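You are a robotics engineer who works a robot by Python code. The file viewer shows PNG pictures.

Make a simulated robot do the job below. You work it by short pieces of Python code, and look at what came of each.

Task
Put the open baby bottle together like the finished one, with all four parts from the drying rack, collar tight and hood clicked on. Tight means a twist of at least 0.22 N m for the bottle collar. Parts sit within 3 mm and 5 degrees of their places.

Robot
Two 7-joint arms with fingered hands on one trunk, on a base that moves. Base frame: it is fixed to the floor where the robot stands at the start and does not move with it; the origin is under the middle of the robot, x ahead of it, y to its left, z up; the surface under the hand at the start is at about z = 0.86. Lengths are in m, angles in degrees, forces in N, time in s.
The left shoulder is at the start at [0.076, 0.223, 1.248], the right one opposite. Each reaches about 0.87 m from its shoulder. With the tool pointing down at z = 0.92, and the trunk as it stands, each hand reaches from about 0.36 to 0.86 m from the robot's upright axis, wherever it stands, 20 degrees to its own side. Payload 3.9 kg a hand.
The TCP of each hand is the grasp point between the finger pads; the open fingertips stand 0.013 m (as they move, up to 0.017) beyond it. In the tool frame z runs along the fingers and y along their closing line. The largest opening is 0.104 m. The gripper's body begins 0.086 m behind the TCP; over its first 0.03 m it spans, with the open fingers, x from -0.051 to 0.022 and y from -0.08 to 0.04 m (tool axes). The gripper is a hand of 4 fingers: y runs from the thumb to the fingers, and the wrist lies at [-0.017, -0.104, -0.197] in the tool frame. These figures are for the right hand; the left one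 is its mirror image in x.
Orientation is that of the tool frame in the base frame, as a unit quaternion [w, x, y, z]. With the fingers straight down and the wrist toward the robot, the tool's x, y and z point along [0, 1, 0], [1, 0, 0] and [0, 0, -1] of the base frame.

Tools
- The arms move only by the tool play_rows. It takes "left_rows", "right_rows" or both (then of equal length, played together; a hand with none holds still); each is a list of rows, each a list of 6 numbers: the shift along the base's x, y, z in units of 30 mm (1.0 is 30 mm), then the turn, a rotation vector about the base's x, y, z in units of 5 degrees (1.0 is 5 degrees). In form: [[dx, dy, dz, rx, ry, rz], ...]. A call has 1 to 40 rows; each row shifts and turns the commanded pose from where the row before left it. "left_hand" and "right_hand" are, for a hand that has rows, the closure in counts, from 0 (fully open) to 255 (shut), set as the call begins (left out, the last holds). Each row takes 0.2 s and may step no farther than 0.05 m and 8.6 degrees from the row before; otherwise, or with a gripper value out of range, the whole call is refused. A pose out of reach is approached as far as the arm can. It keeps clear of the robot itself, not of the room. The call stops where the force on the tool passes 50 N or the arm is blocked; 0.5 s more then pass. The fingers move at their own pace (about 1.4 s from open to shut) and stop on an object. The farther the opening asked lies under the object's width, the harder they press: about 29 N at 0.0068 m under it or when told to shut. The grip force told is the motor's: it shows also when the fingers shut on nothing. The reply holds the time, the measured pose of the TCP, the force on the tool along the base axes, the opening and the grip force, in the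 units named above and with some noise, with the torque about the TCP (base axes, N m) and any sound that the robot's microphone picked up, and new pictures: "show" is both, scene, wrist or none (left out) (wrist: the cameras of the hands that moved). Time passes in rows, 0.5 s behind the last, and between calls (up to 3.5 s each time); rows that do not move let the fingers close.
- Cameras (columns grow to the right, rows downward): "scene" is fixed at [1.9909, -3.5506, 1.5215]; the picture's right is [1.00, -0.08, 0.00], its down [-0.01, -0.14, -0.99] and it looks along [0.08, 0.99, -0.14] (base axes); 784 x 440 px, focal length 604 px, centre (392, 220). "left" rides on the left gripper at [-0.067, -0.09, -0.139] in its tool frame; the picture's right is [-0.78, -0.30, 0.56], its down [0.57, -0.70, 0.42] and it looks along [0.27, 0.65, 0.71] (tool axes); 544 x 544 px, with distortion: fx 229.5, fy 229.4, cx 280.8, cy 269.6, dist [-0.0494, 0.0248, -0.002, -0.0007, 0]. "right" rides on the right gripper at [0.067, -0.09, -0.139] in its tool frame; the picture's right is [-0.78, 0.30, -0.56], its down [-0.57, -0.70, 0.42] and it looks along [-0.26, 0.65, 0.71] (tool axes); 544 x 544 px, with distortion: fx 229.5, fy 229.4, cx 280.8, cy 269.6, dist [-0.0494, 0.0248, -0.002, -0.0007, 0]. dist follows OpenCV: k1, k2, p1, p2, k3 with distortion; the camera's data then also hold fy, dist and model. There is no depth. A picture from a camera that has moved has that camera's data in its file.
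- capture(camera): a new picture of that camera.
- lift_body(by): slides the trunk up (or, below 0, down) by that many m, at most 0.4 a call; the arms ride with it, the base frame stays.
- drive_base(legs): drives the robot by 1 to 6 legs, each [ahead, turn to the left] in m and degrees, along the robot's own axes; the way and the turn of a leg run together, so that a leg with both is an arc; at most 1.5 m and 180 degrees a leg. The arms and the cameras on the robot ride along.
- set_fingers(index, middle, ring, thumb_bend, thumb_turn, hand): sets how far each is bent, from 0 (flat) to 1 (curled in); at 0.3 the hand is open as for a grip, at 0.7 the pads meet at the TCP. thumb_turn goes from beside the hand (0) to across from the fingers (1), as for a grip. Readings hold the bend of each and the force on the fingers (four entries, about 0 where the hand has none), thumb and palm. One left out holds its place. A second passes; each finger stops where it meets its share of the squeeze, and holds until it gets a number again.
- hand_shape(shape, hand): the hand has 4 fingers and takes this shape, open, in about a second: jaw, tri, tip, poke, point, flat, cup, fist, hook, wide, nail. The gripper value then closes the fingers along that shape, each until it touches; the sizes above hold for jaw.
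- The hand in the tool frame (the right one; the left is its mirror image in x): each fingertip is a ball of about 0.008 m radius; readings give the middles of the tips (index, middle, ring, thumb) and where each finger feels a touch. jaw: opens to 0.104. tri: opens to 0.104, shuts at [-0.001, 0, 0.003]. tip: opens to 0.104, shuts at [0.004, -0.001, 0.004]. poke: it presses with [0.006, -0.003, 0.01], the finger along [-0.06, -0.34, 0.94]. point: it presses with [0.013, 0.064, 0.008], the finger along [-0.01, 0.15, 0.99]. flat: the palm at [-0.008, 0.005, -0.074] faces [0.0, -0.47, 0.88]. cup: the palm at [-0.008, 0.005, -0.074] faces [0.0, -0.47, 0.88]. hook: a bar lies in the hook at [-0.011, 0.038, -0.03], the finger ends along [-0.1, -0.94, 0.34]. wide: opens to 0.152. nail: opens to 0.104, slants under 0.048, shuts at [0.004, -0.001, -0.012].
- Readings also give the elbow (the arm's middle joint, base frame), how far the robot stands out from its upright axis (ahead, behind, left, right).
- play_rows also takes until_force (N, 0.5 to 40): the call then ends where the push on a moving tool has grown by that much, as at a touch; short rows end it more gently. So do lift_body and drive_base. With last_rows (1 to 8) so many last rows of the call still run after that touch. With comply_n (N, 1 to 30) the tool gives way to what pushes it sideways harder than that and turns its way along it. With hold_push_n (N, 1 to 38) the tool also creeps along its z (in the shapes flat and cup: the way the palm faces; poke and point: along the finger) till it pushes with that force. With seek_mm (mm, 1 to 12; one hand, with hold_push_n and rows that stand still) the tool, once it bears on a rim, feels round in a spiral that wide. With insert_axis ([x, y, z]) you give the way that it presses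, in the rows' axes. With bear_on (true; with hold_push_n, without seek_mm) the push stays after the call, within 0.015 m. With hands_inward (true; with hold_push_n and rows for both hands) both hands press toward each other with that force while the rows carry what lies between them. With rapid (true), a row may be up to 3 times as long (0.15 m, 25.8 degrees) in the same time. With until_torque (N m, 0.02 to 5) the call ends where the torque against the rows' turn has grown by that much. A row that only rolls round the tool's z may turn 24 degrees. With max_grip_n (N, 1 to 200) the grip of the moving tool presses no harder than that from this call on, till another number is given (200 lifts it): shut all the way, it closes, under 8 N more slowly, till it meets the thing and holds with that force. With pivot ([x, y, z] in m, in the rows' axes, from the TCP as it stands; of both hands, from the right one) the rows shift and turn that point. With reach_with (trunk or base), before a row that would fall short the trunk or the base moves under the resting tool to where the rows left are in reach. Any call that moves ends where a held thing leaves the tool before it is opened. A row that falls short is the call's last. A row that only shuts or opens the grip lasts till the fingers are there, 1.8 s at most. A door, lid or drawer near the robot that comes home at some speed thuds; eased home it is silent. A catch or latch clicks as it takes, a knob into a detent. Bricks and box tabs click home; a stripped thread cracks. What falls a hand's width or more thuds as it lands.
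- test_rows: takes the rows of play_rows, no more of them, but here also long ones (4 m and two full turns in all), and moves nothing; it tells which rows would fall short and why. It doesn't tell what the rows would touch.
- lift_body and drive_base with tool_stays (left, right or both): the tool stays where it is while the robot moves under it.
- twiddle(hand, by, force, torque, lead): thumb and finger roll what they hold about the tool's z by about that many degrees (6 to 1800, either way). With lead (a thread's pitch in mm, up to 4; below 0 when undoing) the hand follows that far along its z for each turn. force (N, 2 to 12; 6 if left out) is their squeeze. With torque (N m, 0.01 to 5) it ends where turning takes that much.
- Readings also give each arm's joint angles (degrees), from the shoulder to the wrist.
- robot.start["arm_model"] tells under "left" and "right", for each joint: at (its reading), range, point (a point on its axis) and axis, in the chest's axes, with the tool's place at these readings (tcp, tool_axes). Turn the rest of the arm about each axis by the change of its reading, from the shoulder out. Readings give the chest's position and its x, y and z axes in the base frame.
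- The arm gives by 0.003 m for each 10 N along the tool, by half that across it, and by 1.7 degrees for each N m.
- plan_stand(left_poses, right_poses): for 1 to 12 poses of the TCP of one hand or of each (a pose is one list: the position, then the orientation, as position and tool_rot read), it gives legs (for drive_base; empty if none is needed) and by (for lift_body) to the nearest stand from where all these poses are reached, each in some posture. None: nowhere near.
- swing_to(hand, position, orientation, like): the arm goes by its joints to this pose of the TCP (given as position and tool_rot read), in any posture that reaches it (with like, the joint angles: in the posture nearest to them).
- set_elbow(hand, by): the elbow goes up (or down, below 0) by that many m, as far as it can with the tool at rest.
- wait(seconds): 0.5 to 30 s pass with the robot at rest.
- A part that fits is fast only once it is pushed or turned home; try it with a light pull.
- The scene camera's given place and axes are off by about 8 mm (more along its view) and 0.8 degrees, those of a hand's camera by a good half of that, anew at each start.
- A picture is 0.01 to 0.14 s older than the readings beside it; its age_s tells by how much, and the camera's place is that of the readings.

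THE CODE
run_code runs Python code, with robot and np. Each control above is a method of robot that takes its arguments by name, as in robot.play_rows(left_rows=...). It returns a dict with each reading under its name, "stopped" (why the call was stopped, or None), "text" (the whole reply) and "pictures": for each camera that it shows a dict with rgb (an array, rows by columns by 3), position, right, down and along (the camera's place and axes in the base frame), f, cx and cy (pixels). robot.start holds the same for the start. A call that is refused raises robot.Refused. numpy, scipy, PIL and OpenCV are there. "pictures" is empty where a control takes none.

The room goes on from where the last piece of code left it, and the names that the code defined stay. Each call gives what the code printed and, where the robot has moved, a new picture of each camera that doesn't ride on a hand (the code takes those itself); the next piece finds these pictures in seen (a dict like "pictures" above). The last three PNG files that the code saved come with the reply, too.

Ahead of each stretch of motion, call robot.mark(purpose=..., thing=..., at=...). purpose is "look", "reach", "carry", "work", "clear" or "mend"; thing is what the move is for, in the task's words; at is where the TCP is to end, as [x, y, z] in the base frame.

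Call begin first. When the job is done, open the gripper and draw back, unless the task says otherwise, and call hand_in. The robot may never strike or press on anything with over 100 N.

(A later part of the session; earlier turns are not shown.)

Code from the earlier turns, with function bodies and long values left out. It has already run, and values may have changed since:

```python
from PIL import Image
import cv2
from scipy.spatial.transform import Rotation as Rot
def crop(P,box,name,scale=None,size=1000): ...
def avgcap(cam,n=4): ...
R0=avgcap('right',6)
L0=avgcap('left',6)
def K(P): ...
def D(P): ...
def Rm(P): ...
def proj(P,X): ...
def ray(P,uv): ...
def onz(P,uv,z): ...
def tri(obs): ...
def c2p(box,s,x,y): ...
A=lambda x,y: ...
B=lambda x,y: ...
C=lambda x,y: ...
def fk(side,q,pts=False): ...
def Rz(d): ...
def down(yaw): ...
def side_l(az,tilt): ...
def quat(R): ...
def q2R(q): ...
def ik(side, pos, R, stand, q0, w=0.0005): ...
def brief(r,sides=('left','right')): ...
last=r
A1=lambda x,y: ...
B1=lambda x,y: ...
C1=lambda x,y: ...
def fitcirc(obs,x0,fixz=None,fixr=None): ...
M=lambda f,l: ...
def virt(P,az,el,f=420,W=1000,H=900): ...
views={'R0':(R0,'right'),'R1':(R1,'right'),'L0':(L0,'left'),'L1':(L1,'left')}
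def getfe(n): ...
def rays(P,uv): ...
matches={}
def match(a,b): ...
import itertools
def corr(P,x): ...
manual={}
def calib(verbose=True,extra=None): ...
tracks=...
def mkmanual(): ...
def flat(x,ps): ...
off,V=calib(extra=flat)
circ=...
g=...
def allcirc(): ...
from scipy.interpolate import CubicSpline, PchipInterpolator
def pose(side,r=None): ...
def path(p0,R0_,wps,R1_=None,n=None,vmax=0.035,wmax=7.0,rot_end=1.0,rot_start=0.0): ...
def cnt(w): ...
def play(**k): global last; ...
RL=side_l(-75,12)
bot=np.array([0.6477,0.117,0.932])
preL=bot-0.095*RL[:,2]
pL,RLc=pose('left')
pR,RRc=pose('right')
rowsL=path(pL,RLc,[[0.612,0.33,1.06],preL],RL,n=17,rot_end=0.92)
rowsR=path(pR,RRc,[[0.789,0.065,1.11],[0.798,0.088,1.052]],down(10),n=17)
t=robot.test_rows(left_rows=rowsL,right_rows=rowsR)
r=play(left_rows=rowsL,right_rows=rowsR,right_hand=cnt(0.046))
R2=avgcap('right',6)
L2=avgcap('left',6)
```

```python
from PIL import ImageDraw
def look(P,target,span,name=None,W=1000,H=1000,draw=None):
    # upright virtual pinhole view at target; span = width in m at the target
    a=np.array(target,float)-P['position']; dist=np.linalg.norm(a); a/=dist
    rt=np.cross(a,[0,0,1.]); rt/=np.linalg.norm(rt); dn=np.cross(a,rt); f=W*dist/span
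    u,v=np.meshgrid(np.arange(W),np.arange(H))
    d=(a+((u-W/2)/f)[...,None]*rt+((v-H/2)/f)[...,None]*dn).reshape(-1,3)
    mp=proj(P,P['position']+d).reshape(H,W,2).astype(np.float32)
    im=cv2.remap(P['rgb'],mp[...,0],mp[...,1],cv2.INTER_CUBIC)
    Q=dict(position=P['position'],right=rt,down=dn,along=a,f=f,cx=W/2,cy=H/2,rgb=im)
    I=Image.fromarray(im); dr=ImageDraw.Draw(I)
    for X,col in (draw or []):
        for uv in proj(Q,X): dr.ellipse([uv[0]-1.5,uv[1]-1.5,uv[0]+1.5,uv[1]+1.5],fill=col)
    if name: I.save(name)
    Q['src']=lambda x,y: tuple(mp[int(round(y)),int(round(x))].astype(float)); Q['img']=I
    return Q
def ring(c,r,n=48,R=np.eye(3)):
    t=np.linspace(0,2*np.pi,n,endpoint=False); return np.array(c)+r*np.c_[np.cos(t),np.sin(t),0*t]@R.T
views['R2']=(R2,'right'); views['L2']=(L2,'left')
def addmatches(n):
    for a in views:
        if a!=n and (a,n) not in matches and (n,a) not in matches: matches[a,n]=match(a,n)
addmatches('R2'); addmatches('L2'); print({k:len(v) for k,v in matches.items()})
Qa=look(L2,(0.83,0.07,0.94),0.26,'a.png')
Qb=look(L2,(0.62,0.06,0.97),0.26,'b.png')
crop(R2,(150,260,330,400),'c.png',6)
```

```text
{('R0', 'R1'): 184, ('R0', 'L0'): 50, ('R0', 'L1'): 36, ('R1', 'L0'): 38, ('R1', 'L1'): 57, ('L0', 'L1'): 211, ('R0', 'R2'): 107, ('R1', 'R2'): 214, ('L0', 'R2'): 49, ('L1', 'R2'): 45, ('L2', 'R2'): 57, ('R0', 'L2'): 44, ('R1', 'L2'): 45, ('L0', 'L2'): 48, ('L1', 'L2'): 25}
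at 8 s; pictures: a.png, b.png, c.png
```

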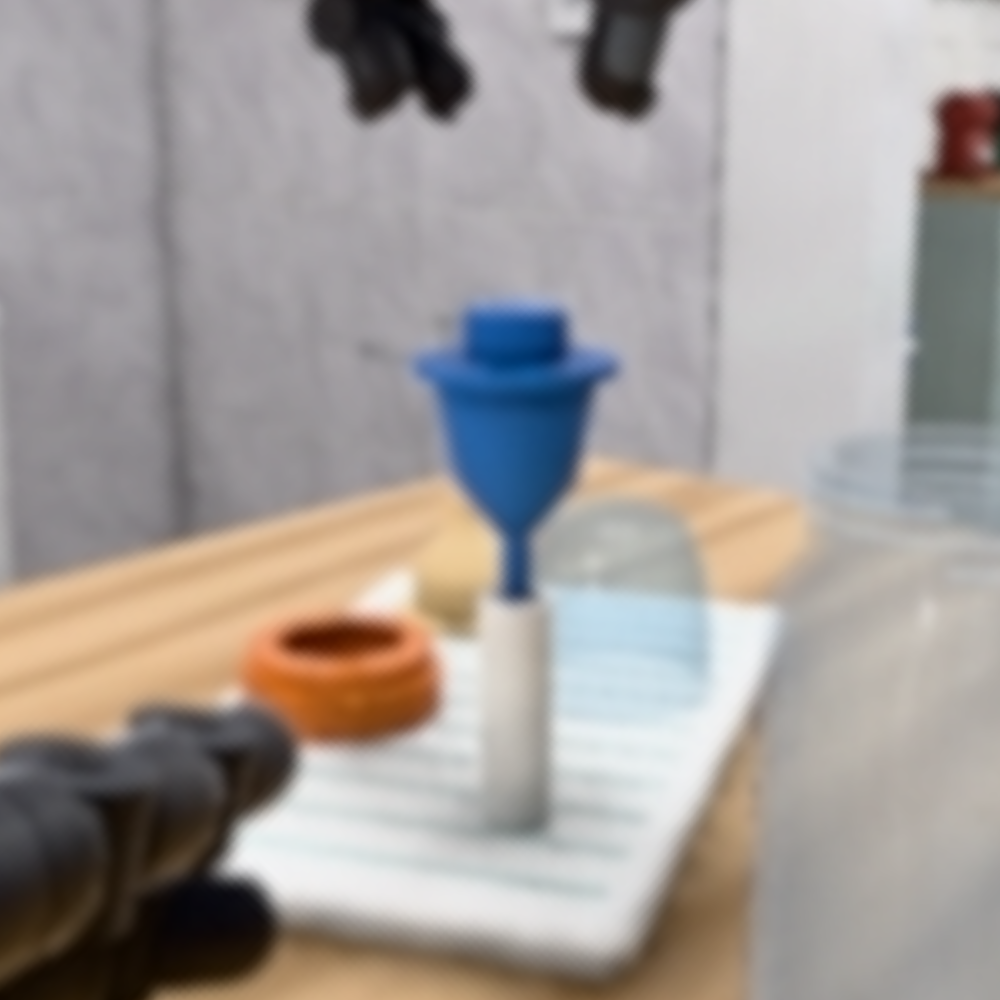

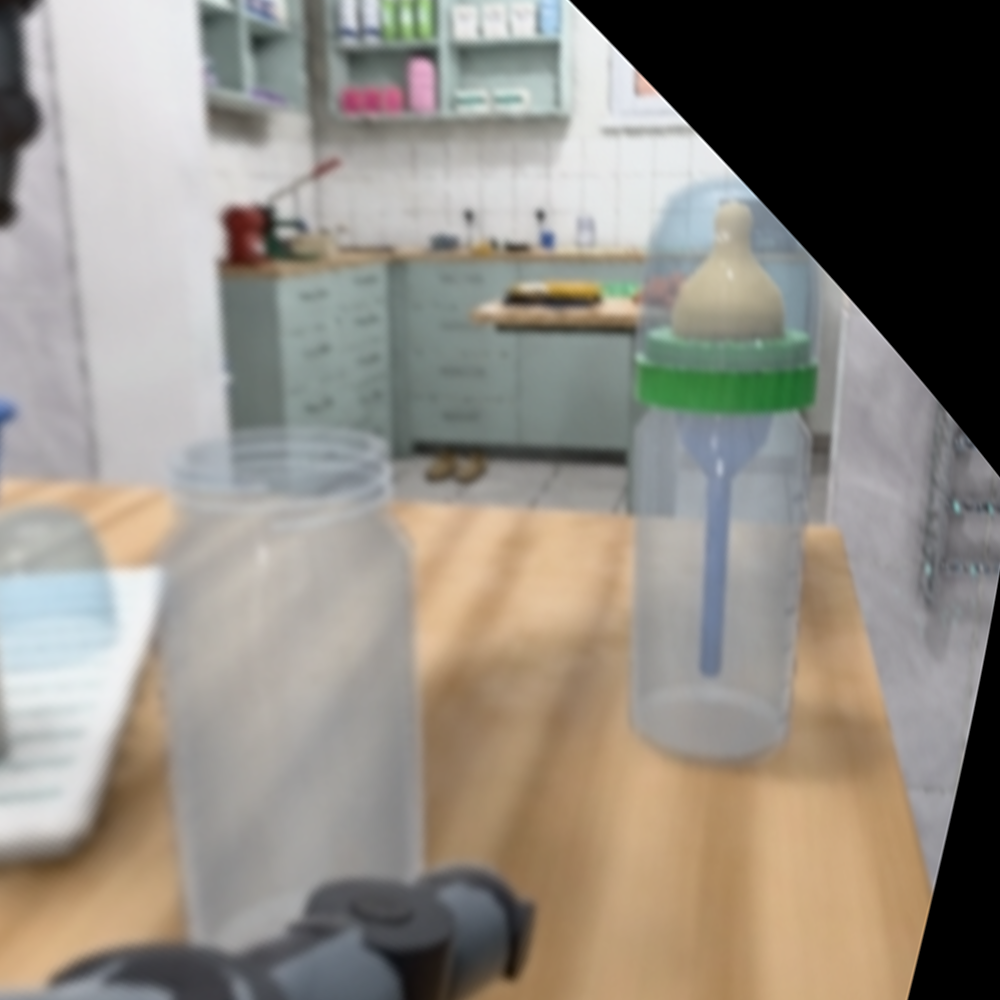

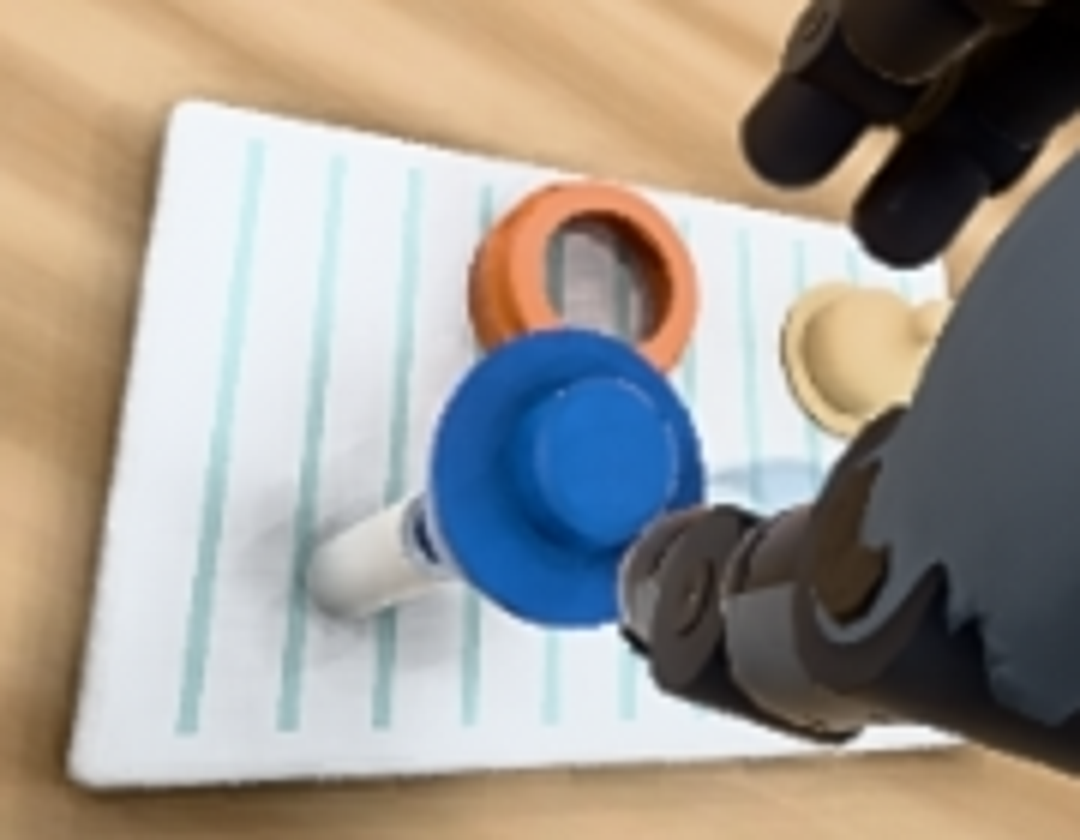

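```python
A2=lambda x,y:c2p((150,260),6,x,y)
def state(n=5):
    rs=[robot.capture(camera='scene') for i in range(n)]
    out={}
    for s in ('left','right'):
        if s+'_position' not in rs[0]: return None
        out[s]=(np.mean([r[s+'_position'] for r in rs],0),Rot.from_matrix([q2R(r[s+'_tool_rot']) for r in rs]).mean().as_matrix(),np.mean([r[s+'_fingertips'] for r in rs],0))
    return out
st2=state(); print(st2)
```

```text
None
at 8 s; pictures: none, as the robot has not moved
```

```python
rr=robot.capture(camera='right'); print(rr.keys()); print(rr['text'])
print([robot.capture(camera='right')['pictures']['right']['position'] for i in range(3)])
def tips(side,r=None):
    r=r or last; p,R=pose(side,r); return p+np.array(r[side+'_fingertips'])@R.T
tR2=tips('right'); tL2=tips('left'); r2=last
known=[('R2',tR2[0],A2(797,132),1.0),('R2',tR2[1],A2(906,213),1.0),
       ('L2',tR2[0],Qa['src'](378,88),1.0),('L2',tR2[1],Qa['src'](440,85),1.0),('L2',tR2[3],Qa['src'](617,82),1.0),
       ('L2',tL2[0],Qa['src'](248,755),1.5),('L2',tL2[1],Qa['src'](228,925),1.5)]
for n,X,uv,s in known: print(n,proj(corr(views[n][0],off[views[n][1]]),X)[0]-uv)
tracks['rack1']['R2']=A2(176,96); tracks['rack2']['R2']=A2(65,785)
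tracks['s1a']['R2']=A2(256,138); tracks['s1b']['R2']=A2(186,735)
tracks['knob']['R2']=A2(603,462); tracks['knob']['L2']=Qa['src'](516,308)
tracks['rack3']['L2']=Qa['src'](785,606); tracks['rack2']['L2']=Qa['src'](622,958)
tracks['s1b']['L2']=Qa['src'](608,892)
tracks['s2a']={'R0':A(280,235),'R1':A1(406,162),'R2':A2(338,155),'L1':C1(192,735)}
tracks['s2b']={'R0':A(272,622),'R1':A1(294,686),'R2':A2(287,731)}
tracks['s3b']={'R0':A(360,642),'R1':A1(395,696),'R2':A2(380,729)}
def extra(x,ps):
    return np.r_[flat(x,ps),np.concatenate([(proj(ps[n],X)[0]-uv)/s for n,X,uv,s in known])]
off,V=calib(extra=extra)
for k,t in tracks.items():
    X,e=tri([(V[n],uv) for n,uv in t.items()]); print(k,X,(np.array(e)*1000).round(1))
for n,X,uv,s in known: print(n,proj(V[n],X)[0]-uv)
circ['flange']['R2']=M(A2,[(430,480),(445,400),(490,350),(560,326),(640,352),(690,420),(705,480),(455,560),(510,612),(570,628)])
circ['knob']['R2']=M(A2,[(530,460),(550,400),(603,377),(655,405),(676,465),(655,525),(603,547),(552,520)])
circ['collar hole']['R2']=M(A2,[(543,265),(560,225),(600,211),(650,240),(670,295),(550,305)])
circ['teat flange']['R2']=M(A2,[(783,345),(797,300),(835,283),(797,400),(840,435)])
allcirc()
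```

```text
dict_keys(['stopped', 'text', 'taken', 'pictures'])
taken
[array([0.699 , 0.1382, 1.1928]), array([0.699 , 0.1382, 1.1928]), array([0.699 , 0.1382, 1.1928])]
R2 [-0.026   1.9269]
R2 [-0.6055  2.0251]
L2 [1.0579 0.8126]
L2 [0.6217 1.8567]
L2 [0.8489 0.9959]
L2 [0.6299 0.3418]
L2 [1.4139 0.3653]
median |e| px 0.16728315171532554 before 0.49593766050897226
right rot [ 0.53 -0.13  0.18] +- [0.06 0.08 0.08] t mm [-1.5  0.8  2.4] +- [0.6 0.6 1. ]
left rot [-0.01  0.32  0.52] +- [0.06 0.08 0.08] t mm [ 1.4 -2.2  0.3] +- [0.6 0.7 1. ]
per view {'R0': (0.08, 0.3), 'R1': (0.03, 0.4), 'L0': (0.03, 0.1), 'L1': (0.04, 0.1), 'R2': (0.08, 0.2), 'L2': (0.04, 0.1)}
rack1 [0.8579 0.1917 0.8695] [1.2 0.5 0.3 1.  0.4]
rack2 [0.7356 0.1051 0.8693] [1.  1.1 1.  2.5 0.4 0.5]
rack3 [ 0.8755 -0.0886  0.87  ] [0.5 0.8 0.8 1.3]
rack4 [ 0.9962 -0.0016  0.8712] [0.7 0.6 0.9 0.3]
teat [0.9319 0.0085 0.9175] [0.7 1.1 1.3 0.4]
s1a [0.8614 0.1709 0.8731] [0.2 0.3 0.3 0.1]
s1b [0.7545 0.0936 0.8726] [0.3 0.8 0.2 0.2 0.5]
knob [0.7958 0.0869 0.9976] [0.5 1.2 2.1 0.3 1.2]
s2a [0.8731 0.1544 0.8725] [0.5 0.4 0.1 0.8]
s2b [0.7659 0.0774 0.8738] [0.2 0.3 0.3]
s3b [0.7777 0.0613 0.8722] [0.2 0.3 0.1]
R2 [ 0.3874 -0.1583]
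R2 [-0.0635  0.0799]
L2 [ 0.2388 -0.2981]
L2 [-0.1581  0.7774]
L2 [ 0.2386 -0.1324]
L2 [-0.4969 -0.3609]
L2 [ 0.2088 -0.1393]
flange (array([0.7966, 0.0867, 0.988 , 0.024 ]), 0.65)
knob (array([0.7969, 0.0867, 0.9974, 0.0128]), 0.55)
collar hole (array([0.8868, 0.0843, 0.8932, 0.0182]), 0.57)
teat flange (array([0.934 , 0.0079, 0.873 , 0.0235]), 0.57)
hood base (array([0.8502, 0.0098, 0.8724, 0.0267]), 0.3)
rim (array([0.6467, 0.116 , 0.9941, 0.0242]), 0.66)
bottle base (array([0.6466, 0.1168, 0.8679, 0.0291]), 0.49)
at 8 s; pictures: none, as the robot has not moved
```

```python
c=np.array([0.7968,0.0867])
tp=np.vstack([ring(t,0.008,24,Rm(V['L2']).T) for t in tR2[[0,1,3]]])
Q=look(V['L2'],(0.797,0.087,1.0),0.13,'a.png',draw=[(ring([*c,0.999],0.0128),'red'),(ring([*c,0.988],0.0128),'yellow'),(ring([*c,0.988],0.024),'red'),(ring([*c,0.986],0.024),'lime'),(tp,'red')])
b=np.array([0.6467,0.1163])
Q=look(V['L2'],(0.647,0.116,0.93),0.16,'b.png',draw=[(ring([*b,0.994],0.0242),'red'),(ring([*b,0.965],0.0295),'yellow'),(ring([*b,0.865],0.0295),'red')])
Q=look(V['R2'],(0.797,0.087,0.99),0.09,'c.png',draw=[(ring([*c,0.999],0.0128),'red'),(ring([*c,0.988],0.0128),'yellow'),(ring([*c,0.988],0.024),'red'),(ring([*c,0.986],0.024),'lime')])
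```

```text
at 8 s; pictures: a.png, b.png, c.png
```

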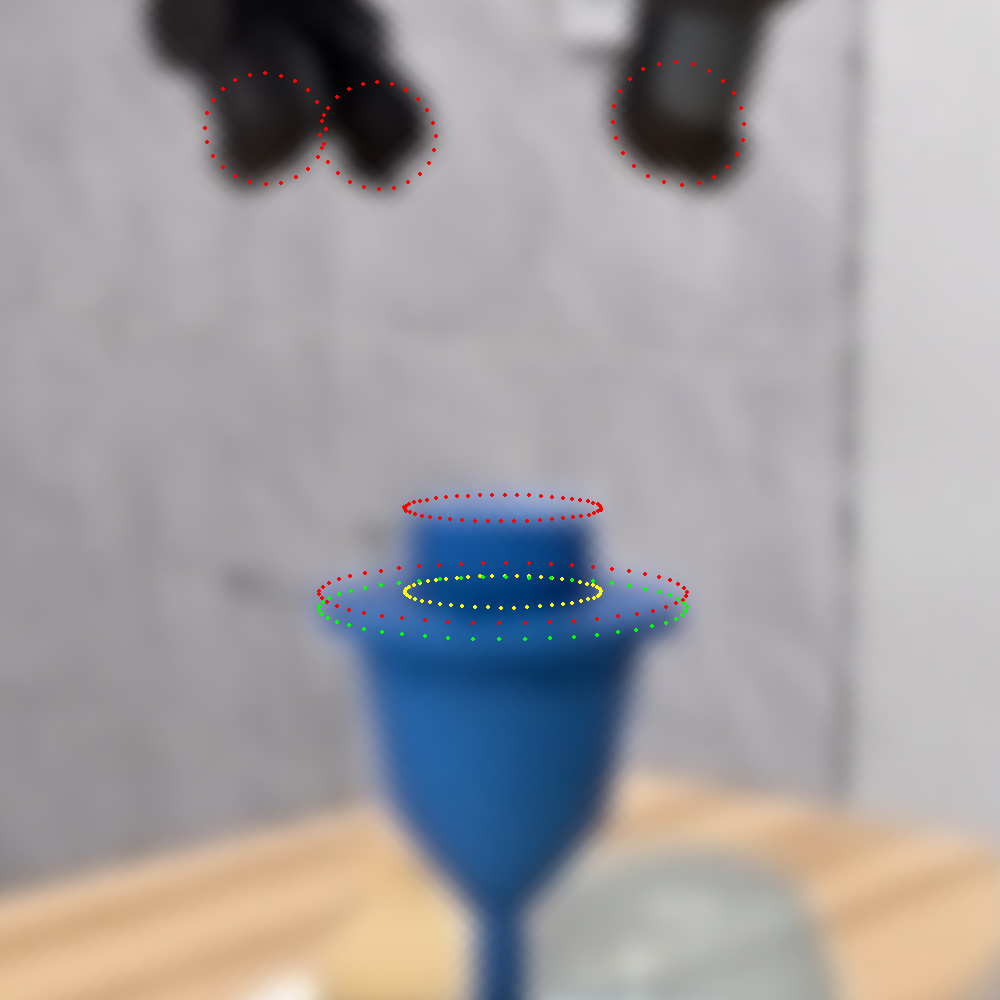

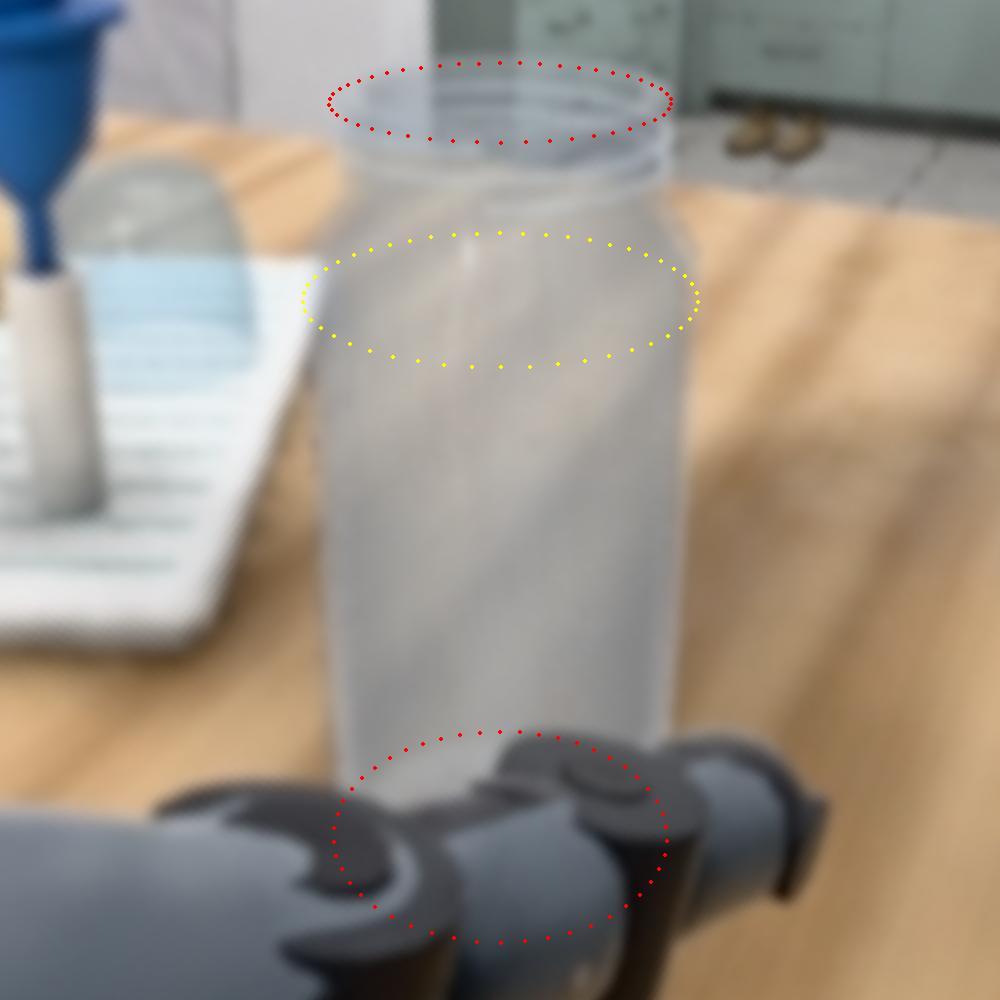

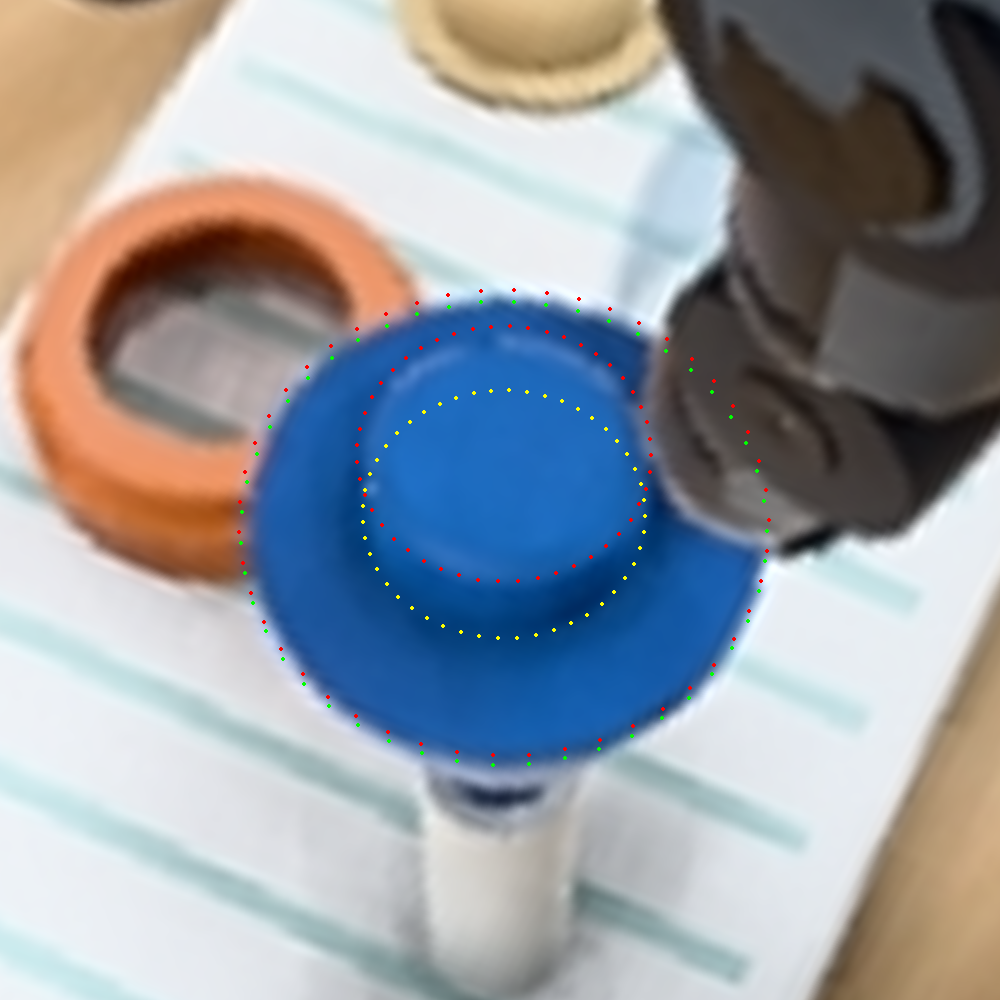

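```python
# exact camera mounts from the readings, so that the noise-free camera pose gives the TCP pose
mount={}
def fitmount(samples):
    for s in ('left','right'):
        Rs=[];ts=[]
        for P,r in samples[s]:
            p,R=pose(s,r); Rs.append(R.T@Rm(P).T); ts.append(R.T@(P['position']-p))
        mount[s]=(Rot.from_matrix(Rs).mean().as_matrix(),np.mean(ts,0)); print(s,np.array(ts).round(4).tolist())
msamp={'left':[(L0,robot.start),(L2,r2)],'right':[(R0,robot.start),(R2,r2)]}
fitmount(msamp)
def tcp(side,P=None):
    P=P or robot.capture(camera=side)['pictures'][side]
    R=Rm(P).T@mount[side][0].T; return P['position']-R@mount[side][1],R
pL,RLc=pose('left'); pR,RRc=pose('right')
Rv=down(10)
knob=np.array([0.7967,0.0868,1.0008]); gv=knob-0.0012*Rv[:,1]+0.0008*Rv[:,0]
bot=np.array([0.6467,0.1163,0.925])+0.001*RL[:,2]
robot.mark(purpose="reach",thing="the vent's knob and the open bottle",at=gv.round(4).tolist())
r=play(left_rows=path(preL,RL,[bot],n=7),right_rows=path([0.798,0.088,1.052],Rv,[gv],n=7),right_hand=cnt(0.037))
print(gv,bot,r['right_fingertips'])
R3=avgcap('right',4); L3=avgcap('left',4); r3=r
print(tcp('right',R3),tcp('left',L3))
cR=lambda P:corr(P,off['right']); cL=lambda P:corr(P,off['left'])
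Q=look(cL(L3),(0.797,0.087,0.99),0.12,'a.png')
Q=look(cR(R3),(0.797,0.087,0.99),0.12,'b.png',draw=[(ring([*c,0.999],0.0122),'red')])
Q=look(cL(L3),(0.647,0.116,0.94),0.2,'c.png',draw=[(ring([*b,0.994],0.0242),'red')])
```

```text
left [[-0.067, -0.0906, -0.1384], [-0.067, -0.0904, -0.14]]
right [[0.0676, -0.0897, -0.1393], [0.0674, -0.0898, -0.1408]]
t 10.0 stopped None
left pos [0.6471, 0.1138, 0.9241] y [0.967 0.255 0.005] z [ 0.25  -0.945 -0.21 ] F [-0.2, -0.1, -0.4] T [-0.02, 0.02, 0.01] open 0.1037 grip 0.0 ff [0.0, 0.0, 0.0, 0.0, 0.1, 0.1]
   q [-10.4, 19.3, -23.2, 111.1, 74.0, -26.7, 20.9] elbow [0.1545, 0.3231, 1.009]
right pos [0.7943, 0.0879, 1.0011] y [ 0.985  0.173 -0.004] z [-0.004  0.001 -1.   ] F [0.2, 0.8, -0.3] T [-0.02, 0.01, -0.01] open 0.0366 grip 0.0 ff [0.0, 0.1, 0.0, 0.0, 0.1, 0.0]
   q [57.9, 39.6, -51.3, 87.6, -140.8, 74.6, -125.9] elbow [0.5584, -0.2625, 1.1985]
  | left joints allow a turn about the tool's z of: [0.0, -150.0]
  | right joints allow a turn about the tool's z of: [110.0, -30.0]
  | robot x, y, heading: [0.1685, 0.0174, 10.5]
  | chest position: [0.1686, 0.0153, 1.2854]
[0.7954 0.0874 1.0008] [0.647  0.1154 0.9248] [[0.0085, 0.0262, 0.0048], [-0.0111, 0.0262, 0.0036], [-0.0305, -0.0068, -0.0539], [0.0004, -0.0275, 0.0033]]
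(array([0.7955, 0.0873, 0.9997]), array([[-0.1719,  0.9851, -0.0031],
       [ 0.9851,  0.1719,  0.0006],
       [ 0.0012, -0.003 , -1.    ]])) (array([0.649 , 0.115 , 0.9241]), array([[-0.0478,  0.967 ,  0.2504],
       [ 0.2039,  0.2549, -0.9452],
       [-0.9778,  0.0059, -0.2093]]))
at 10 s; pictures: scene, a.png, b.png, c.png
```

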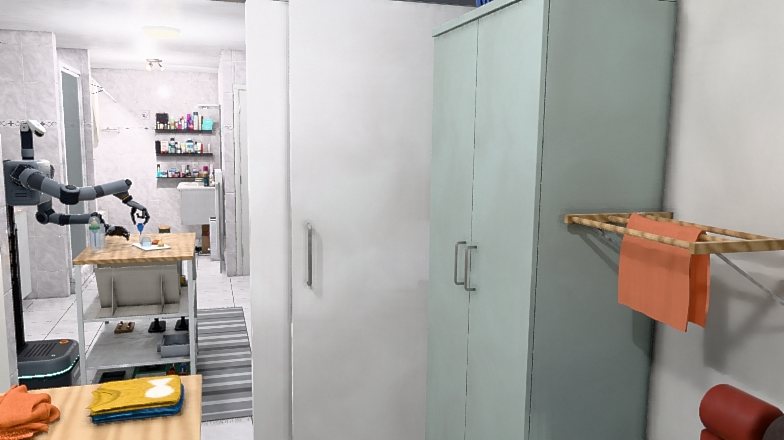

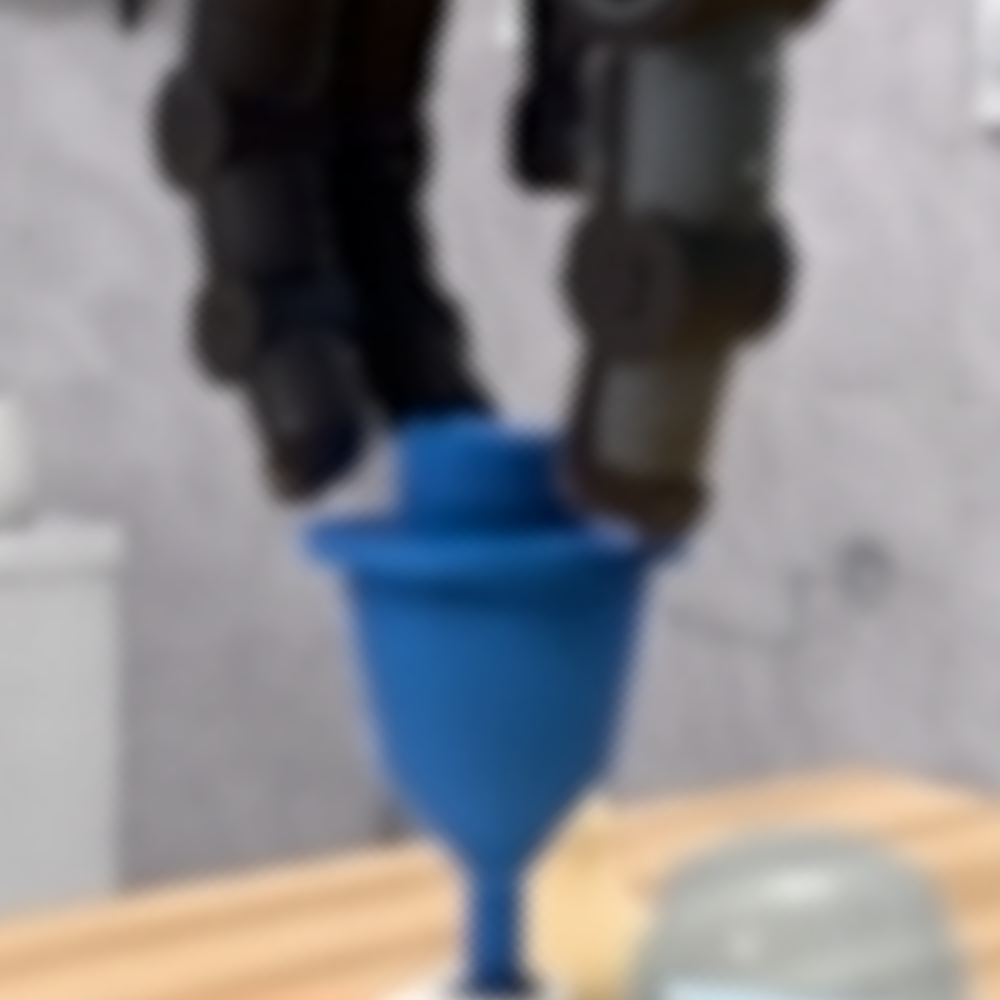

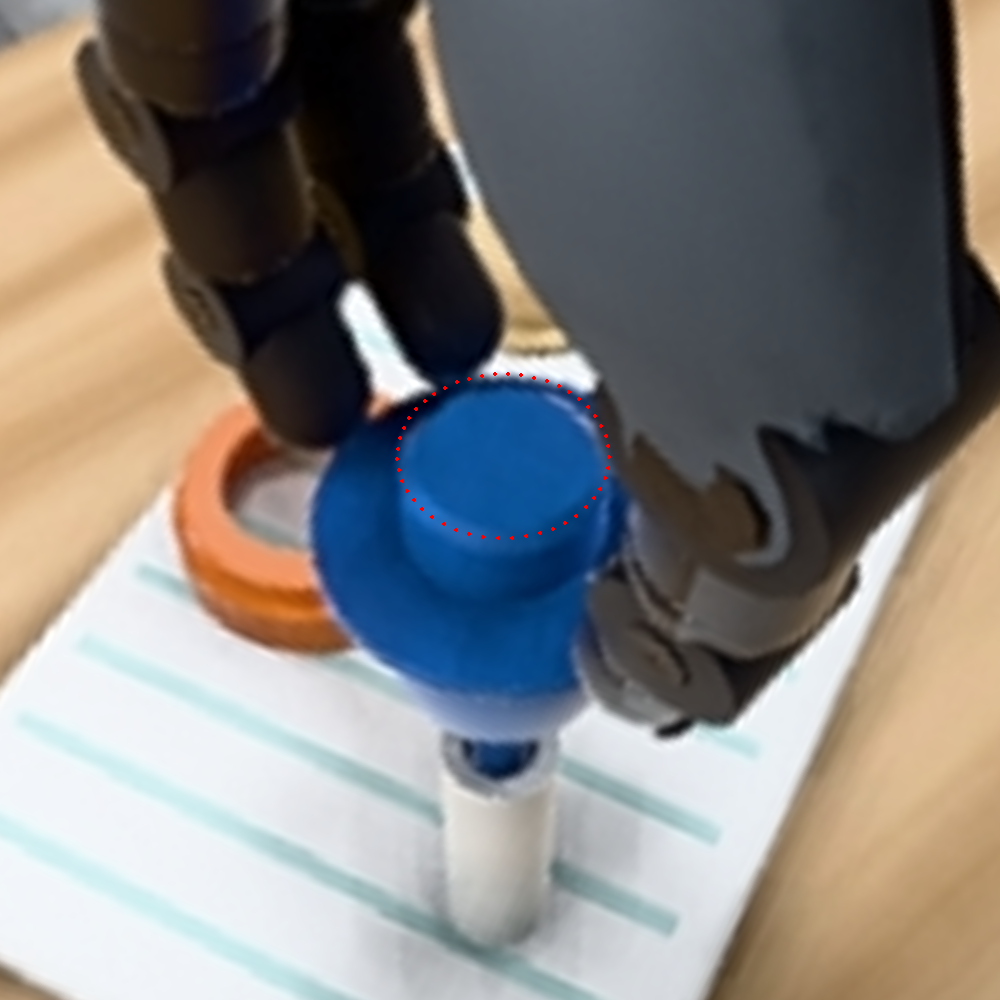

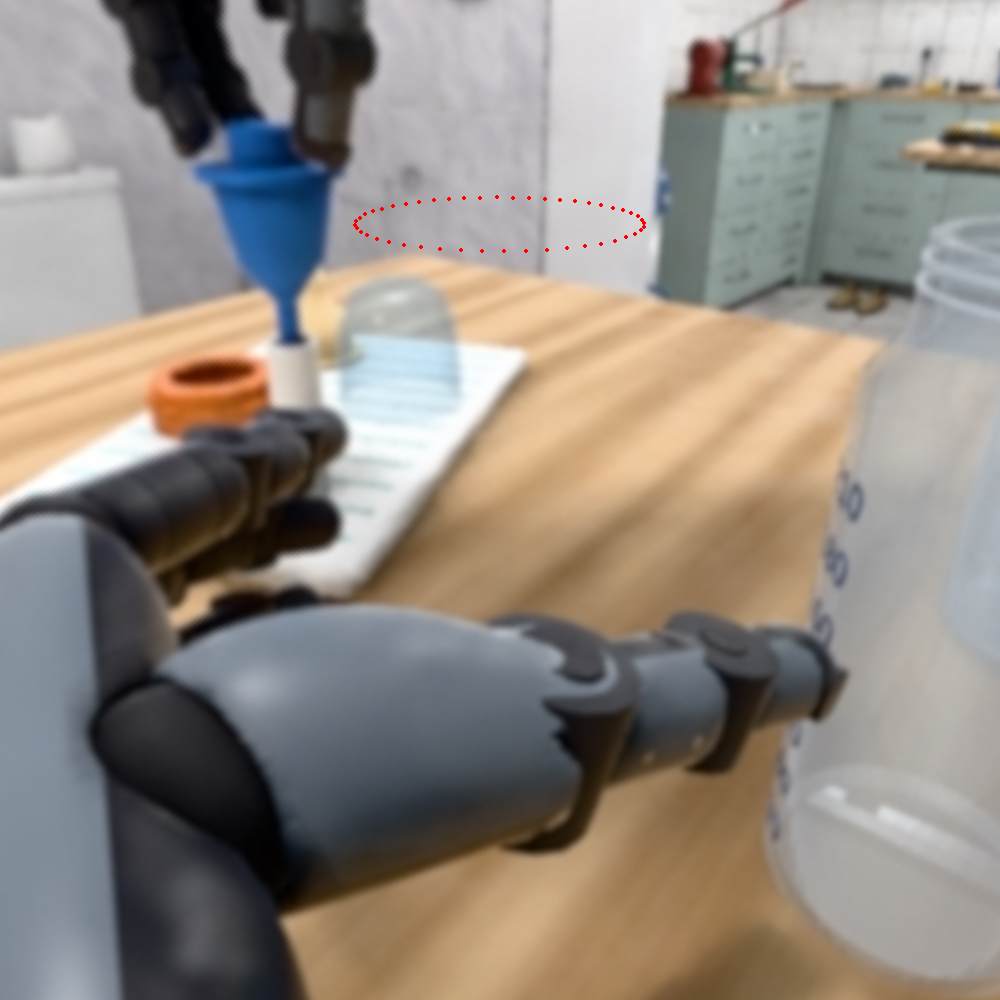

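```python
print(r3['text'])
Image.fromarray(R3['rgb']).resize((1088,1088),Image.LANCZOS).save("R.png")
Image.fromarray(L3['rgb']).resize((1088,1088),Image.LANCZOS).save("L.png")
S3=avgcap('scene',6); crop(S3,(60,170,180,270),'a.png',9)
```

```text
t: 10.0
left_position: [0.6471, 0.1138, 0.9241]
left_tool_rot: [0.499, 0.476, 0.615, -0.382]
left_contact_force: [-0.2, -0.1, -0.4]
left_wrist_torque: [-0.02, 0.02, 0.01]
left_opening: 0.1037
left_grasp_force: 0.0
left_shape: jaw
left_bend: [0.3, 0.3, 0.3, 0.3, 0.98]
left_finger forces: [0.0, 0.0, 0.0, 0.0, 0.1, 0.1]
left_fingertips: [[-0.0124, 0.0596, 0.003], [0.0107, 0.0598, 0.004], [0.0348, 0.06, 0.0], [-0.0002, -0.0597, 0.002]]
left_joint angles: [-10.4, 19.3, -23.2, 111.1, 74.0, -26.7, 20.9]
left_elbow: [0.1545, 0.3231, 1.009]
right_position: [0.7943, 0.0879, 1.0011]
right_tool_rot: [-0.002, 0.643, 0.766, -0.001]
right_contact_force: [0.2, 0.8, -0.3]
right_wrist_torque: [-0.02, 0.01, -0.01]
right_opening: 0.0366
right_grasp_force: 0.0
right_shape: tri
right_bend: [0.56, 0.56, 0.95, 0.57, 1.0]
right_finger forces: [0.0, 0.1, 0.0, 0.0, 0.1, 0.0]
right_fingertips: [[0.0085, 0.0262, 0.0048], [-0.0111, 0.0262, 0.0036], [-0.0305, -0.0068, -0.0539], [0.0004, -0.0275, 0.0033]]
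right_joint angles: [57.9, 39.6, -51.3, 87.6, -140.8, 74.6, -125.9]
right_elbow: [0.5584, -0.2625, 1.1985]
left joints allow a turn about the tool's z of: [0.0, -150.0]
right joints allow a turn about the tool's z of: [110.0, -30.0]
trunk travel left (down, up): [-0.738, 0.202]
robot x, y, heading: [0.1685, 0.0174, 10.5]
stands out: [0.692, 0.242, 0.376, 0.421]
chest position: [0.1686, 0.0153, 1.2854]
chest axes: [[0.9831, 0.1828, -0.0001], [-0.1828, 0.9831, 0.0], [0.0002, 0.0, 1.0]]
at 10 s; pictures: R.png, L.png, a.png
```

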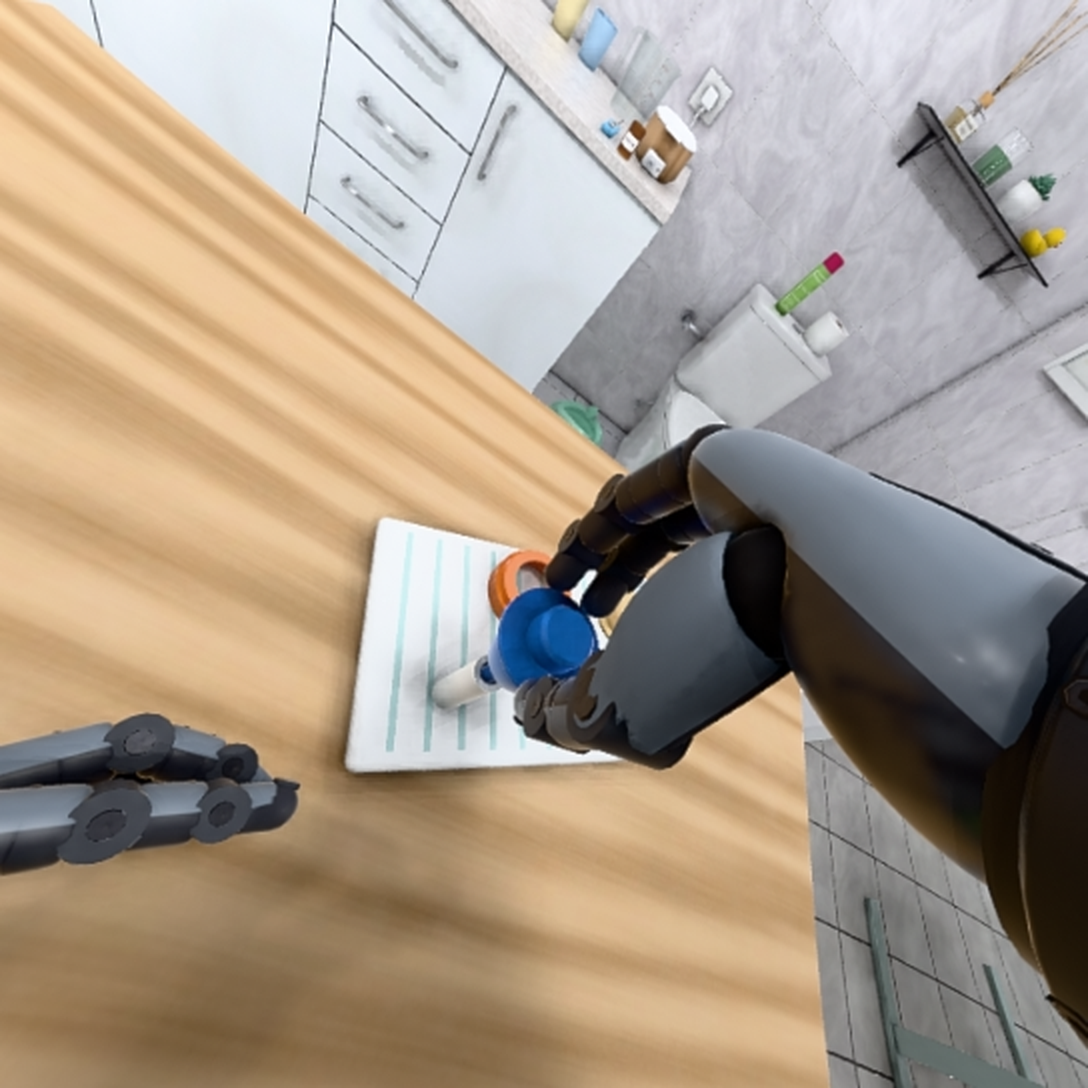

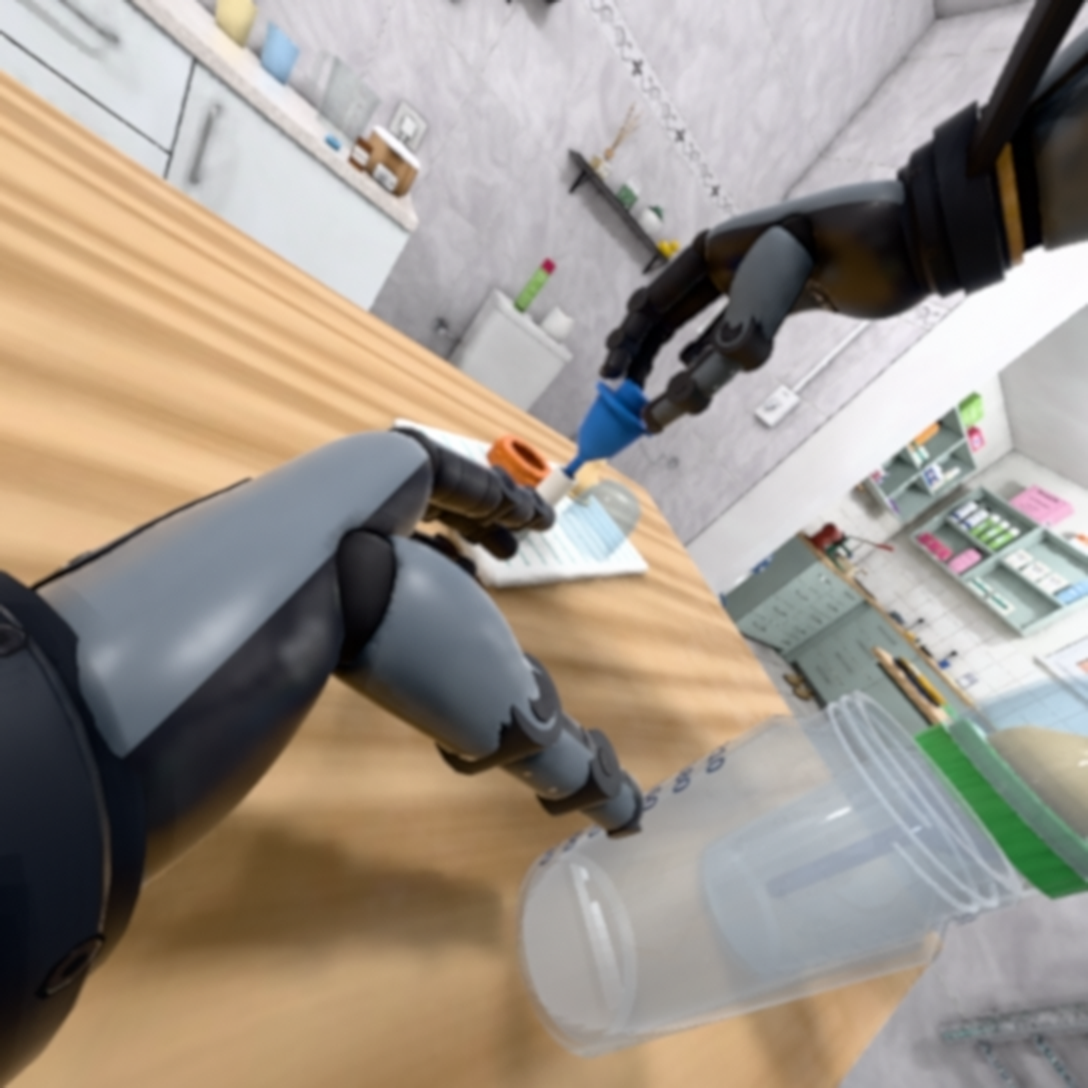

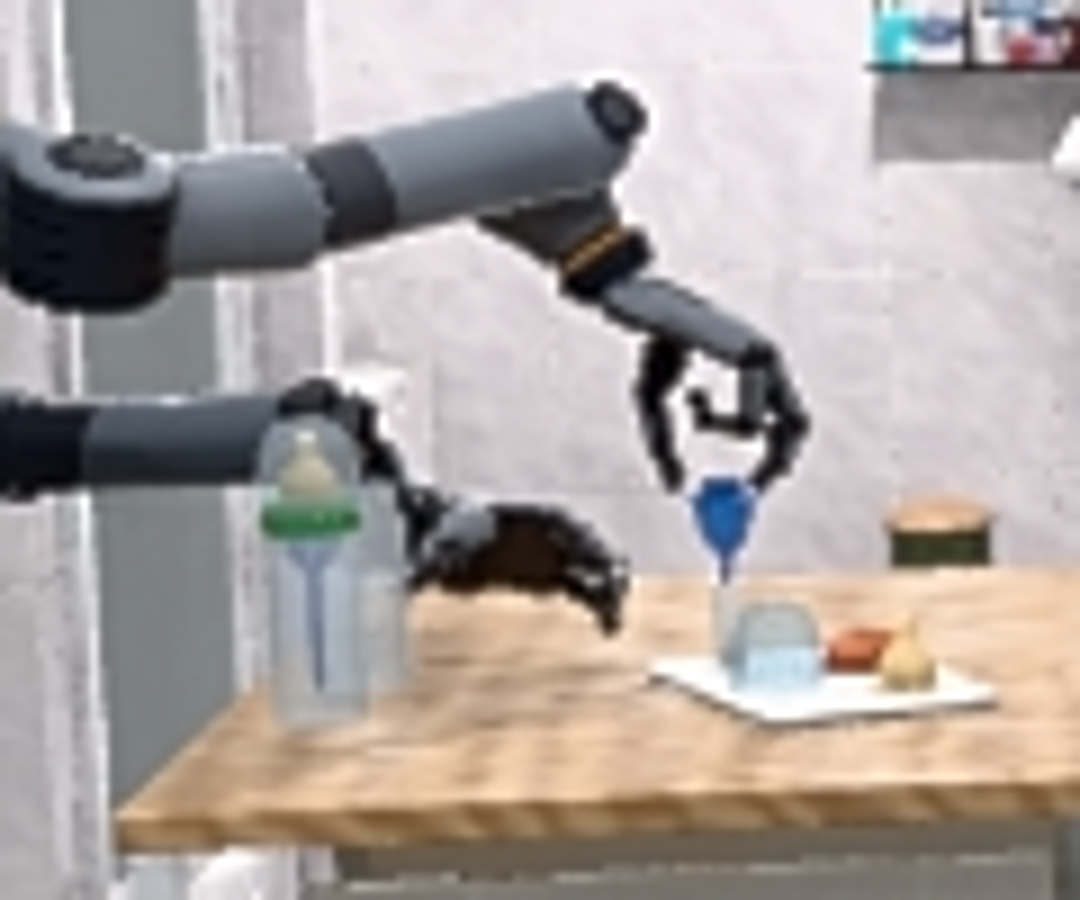

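```python
L3b=avgcap('left',4)
print(np.abs(L3b['rgb'].astype(int)-L3['rgb']).mean())
Qn=look(cL(L3),(0.58,0.06,0.935),0.2,'a.png')
for z in [0.863,0.866]: print(onz(cL(L3),(578/2,935/2),z))
print(onz(cL(L3),(935/2,800/2),0.994))
print('finished from L2',onz(V['L2'],Qb['src'](712,722),0.865))
print('finished R0', onz(V['R0'],B(625,860),0.865))
```

```text
10.624690248341984
[0.5731 0.0635 0.863 ]
[0.5723 0.0663 0.866 ]
[0.5665 0.0679 0.994 ]
finished from L2 [ 0.5862 -0.0471  0.865 ]
finished R0 [ 0.5855 -0.0484  0.865 ]
at 10 s; pictures: a.png
```

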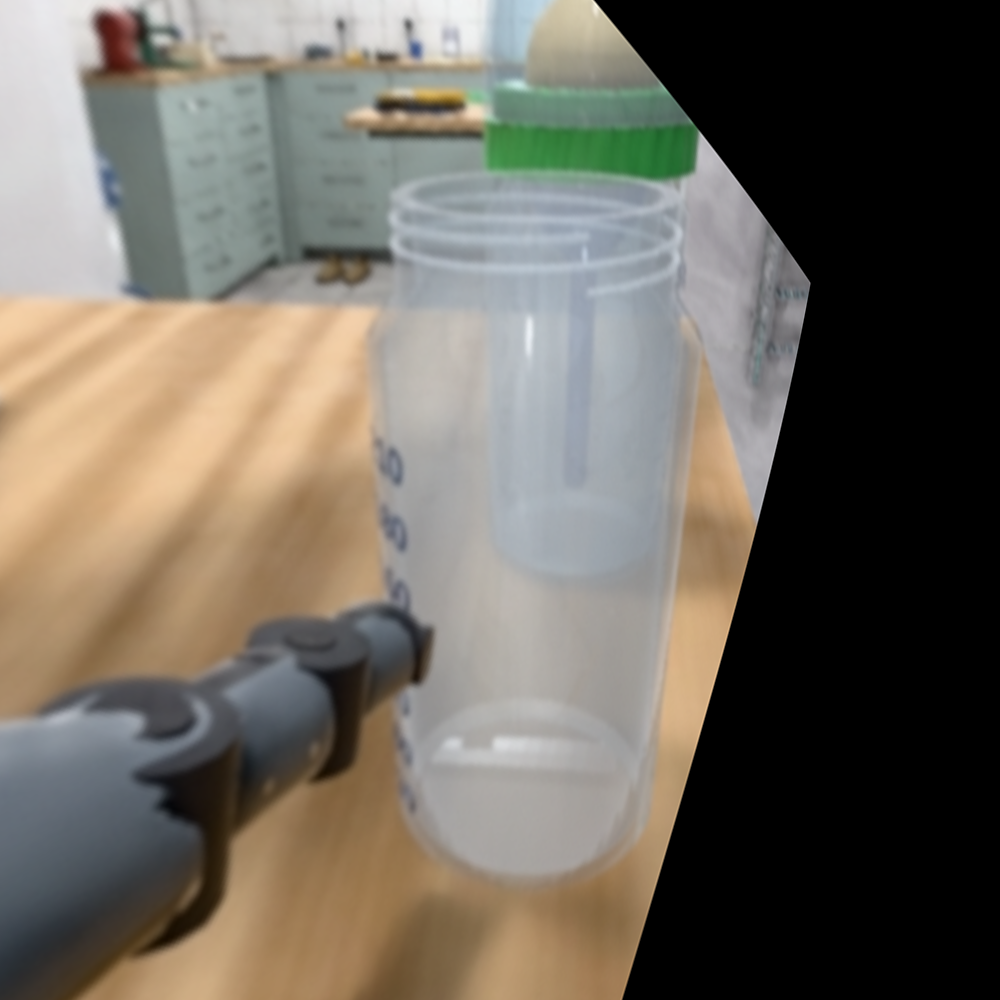

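```python
Image.fromarray(L3b['rgb']).resize((1088,1088),Image.LANCZOS).save("L.png")
print(L3b['position'],L3['position'],L3b['rgb'].mean((0,1)),L3['rgb'].mean((0,1)))
Qn=look(cL(L3b),(0.58,0.06,0.935),0.2,'a.png')
```

```text
[0.5298 0.2098 1.0182] [0.5298 0.2098 1.0182] [146.8421 137.9669 128.2114] [158.1122 148.6134 138.1659]
at 10 s; pictures: L.png, a.png
```

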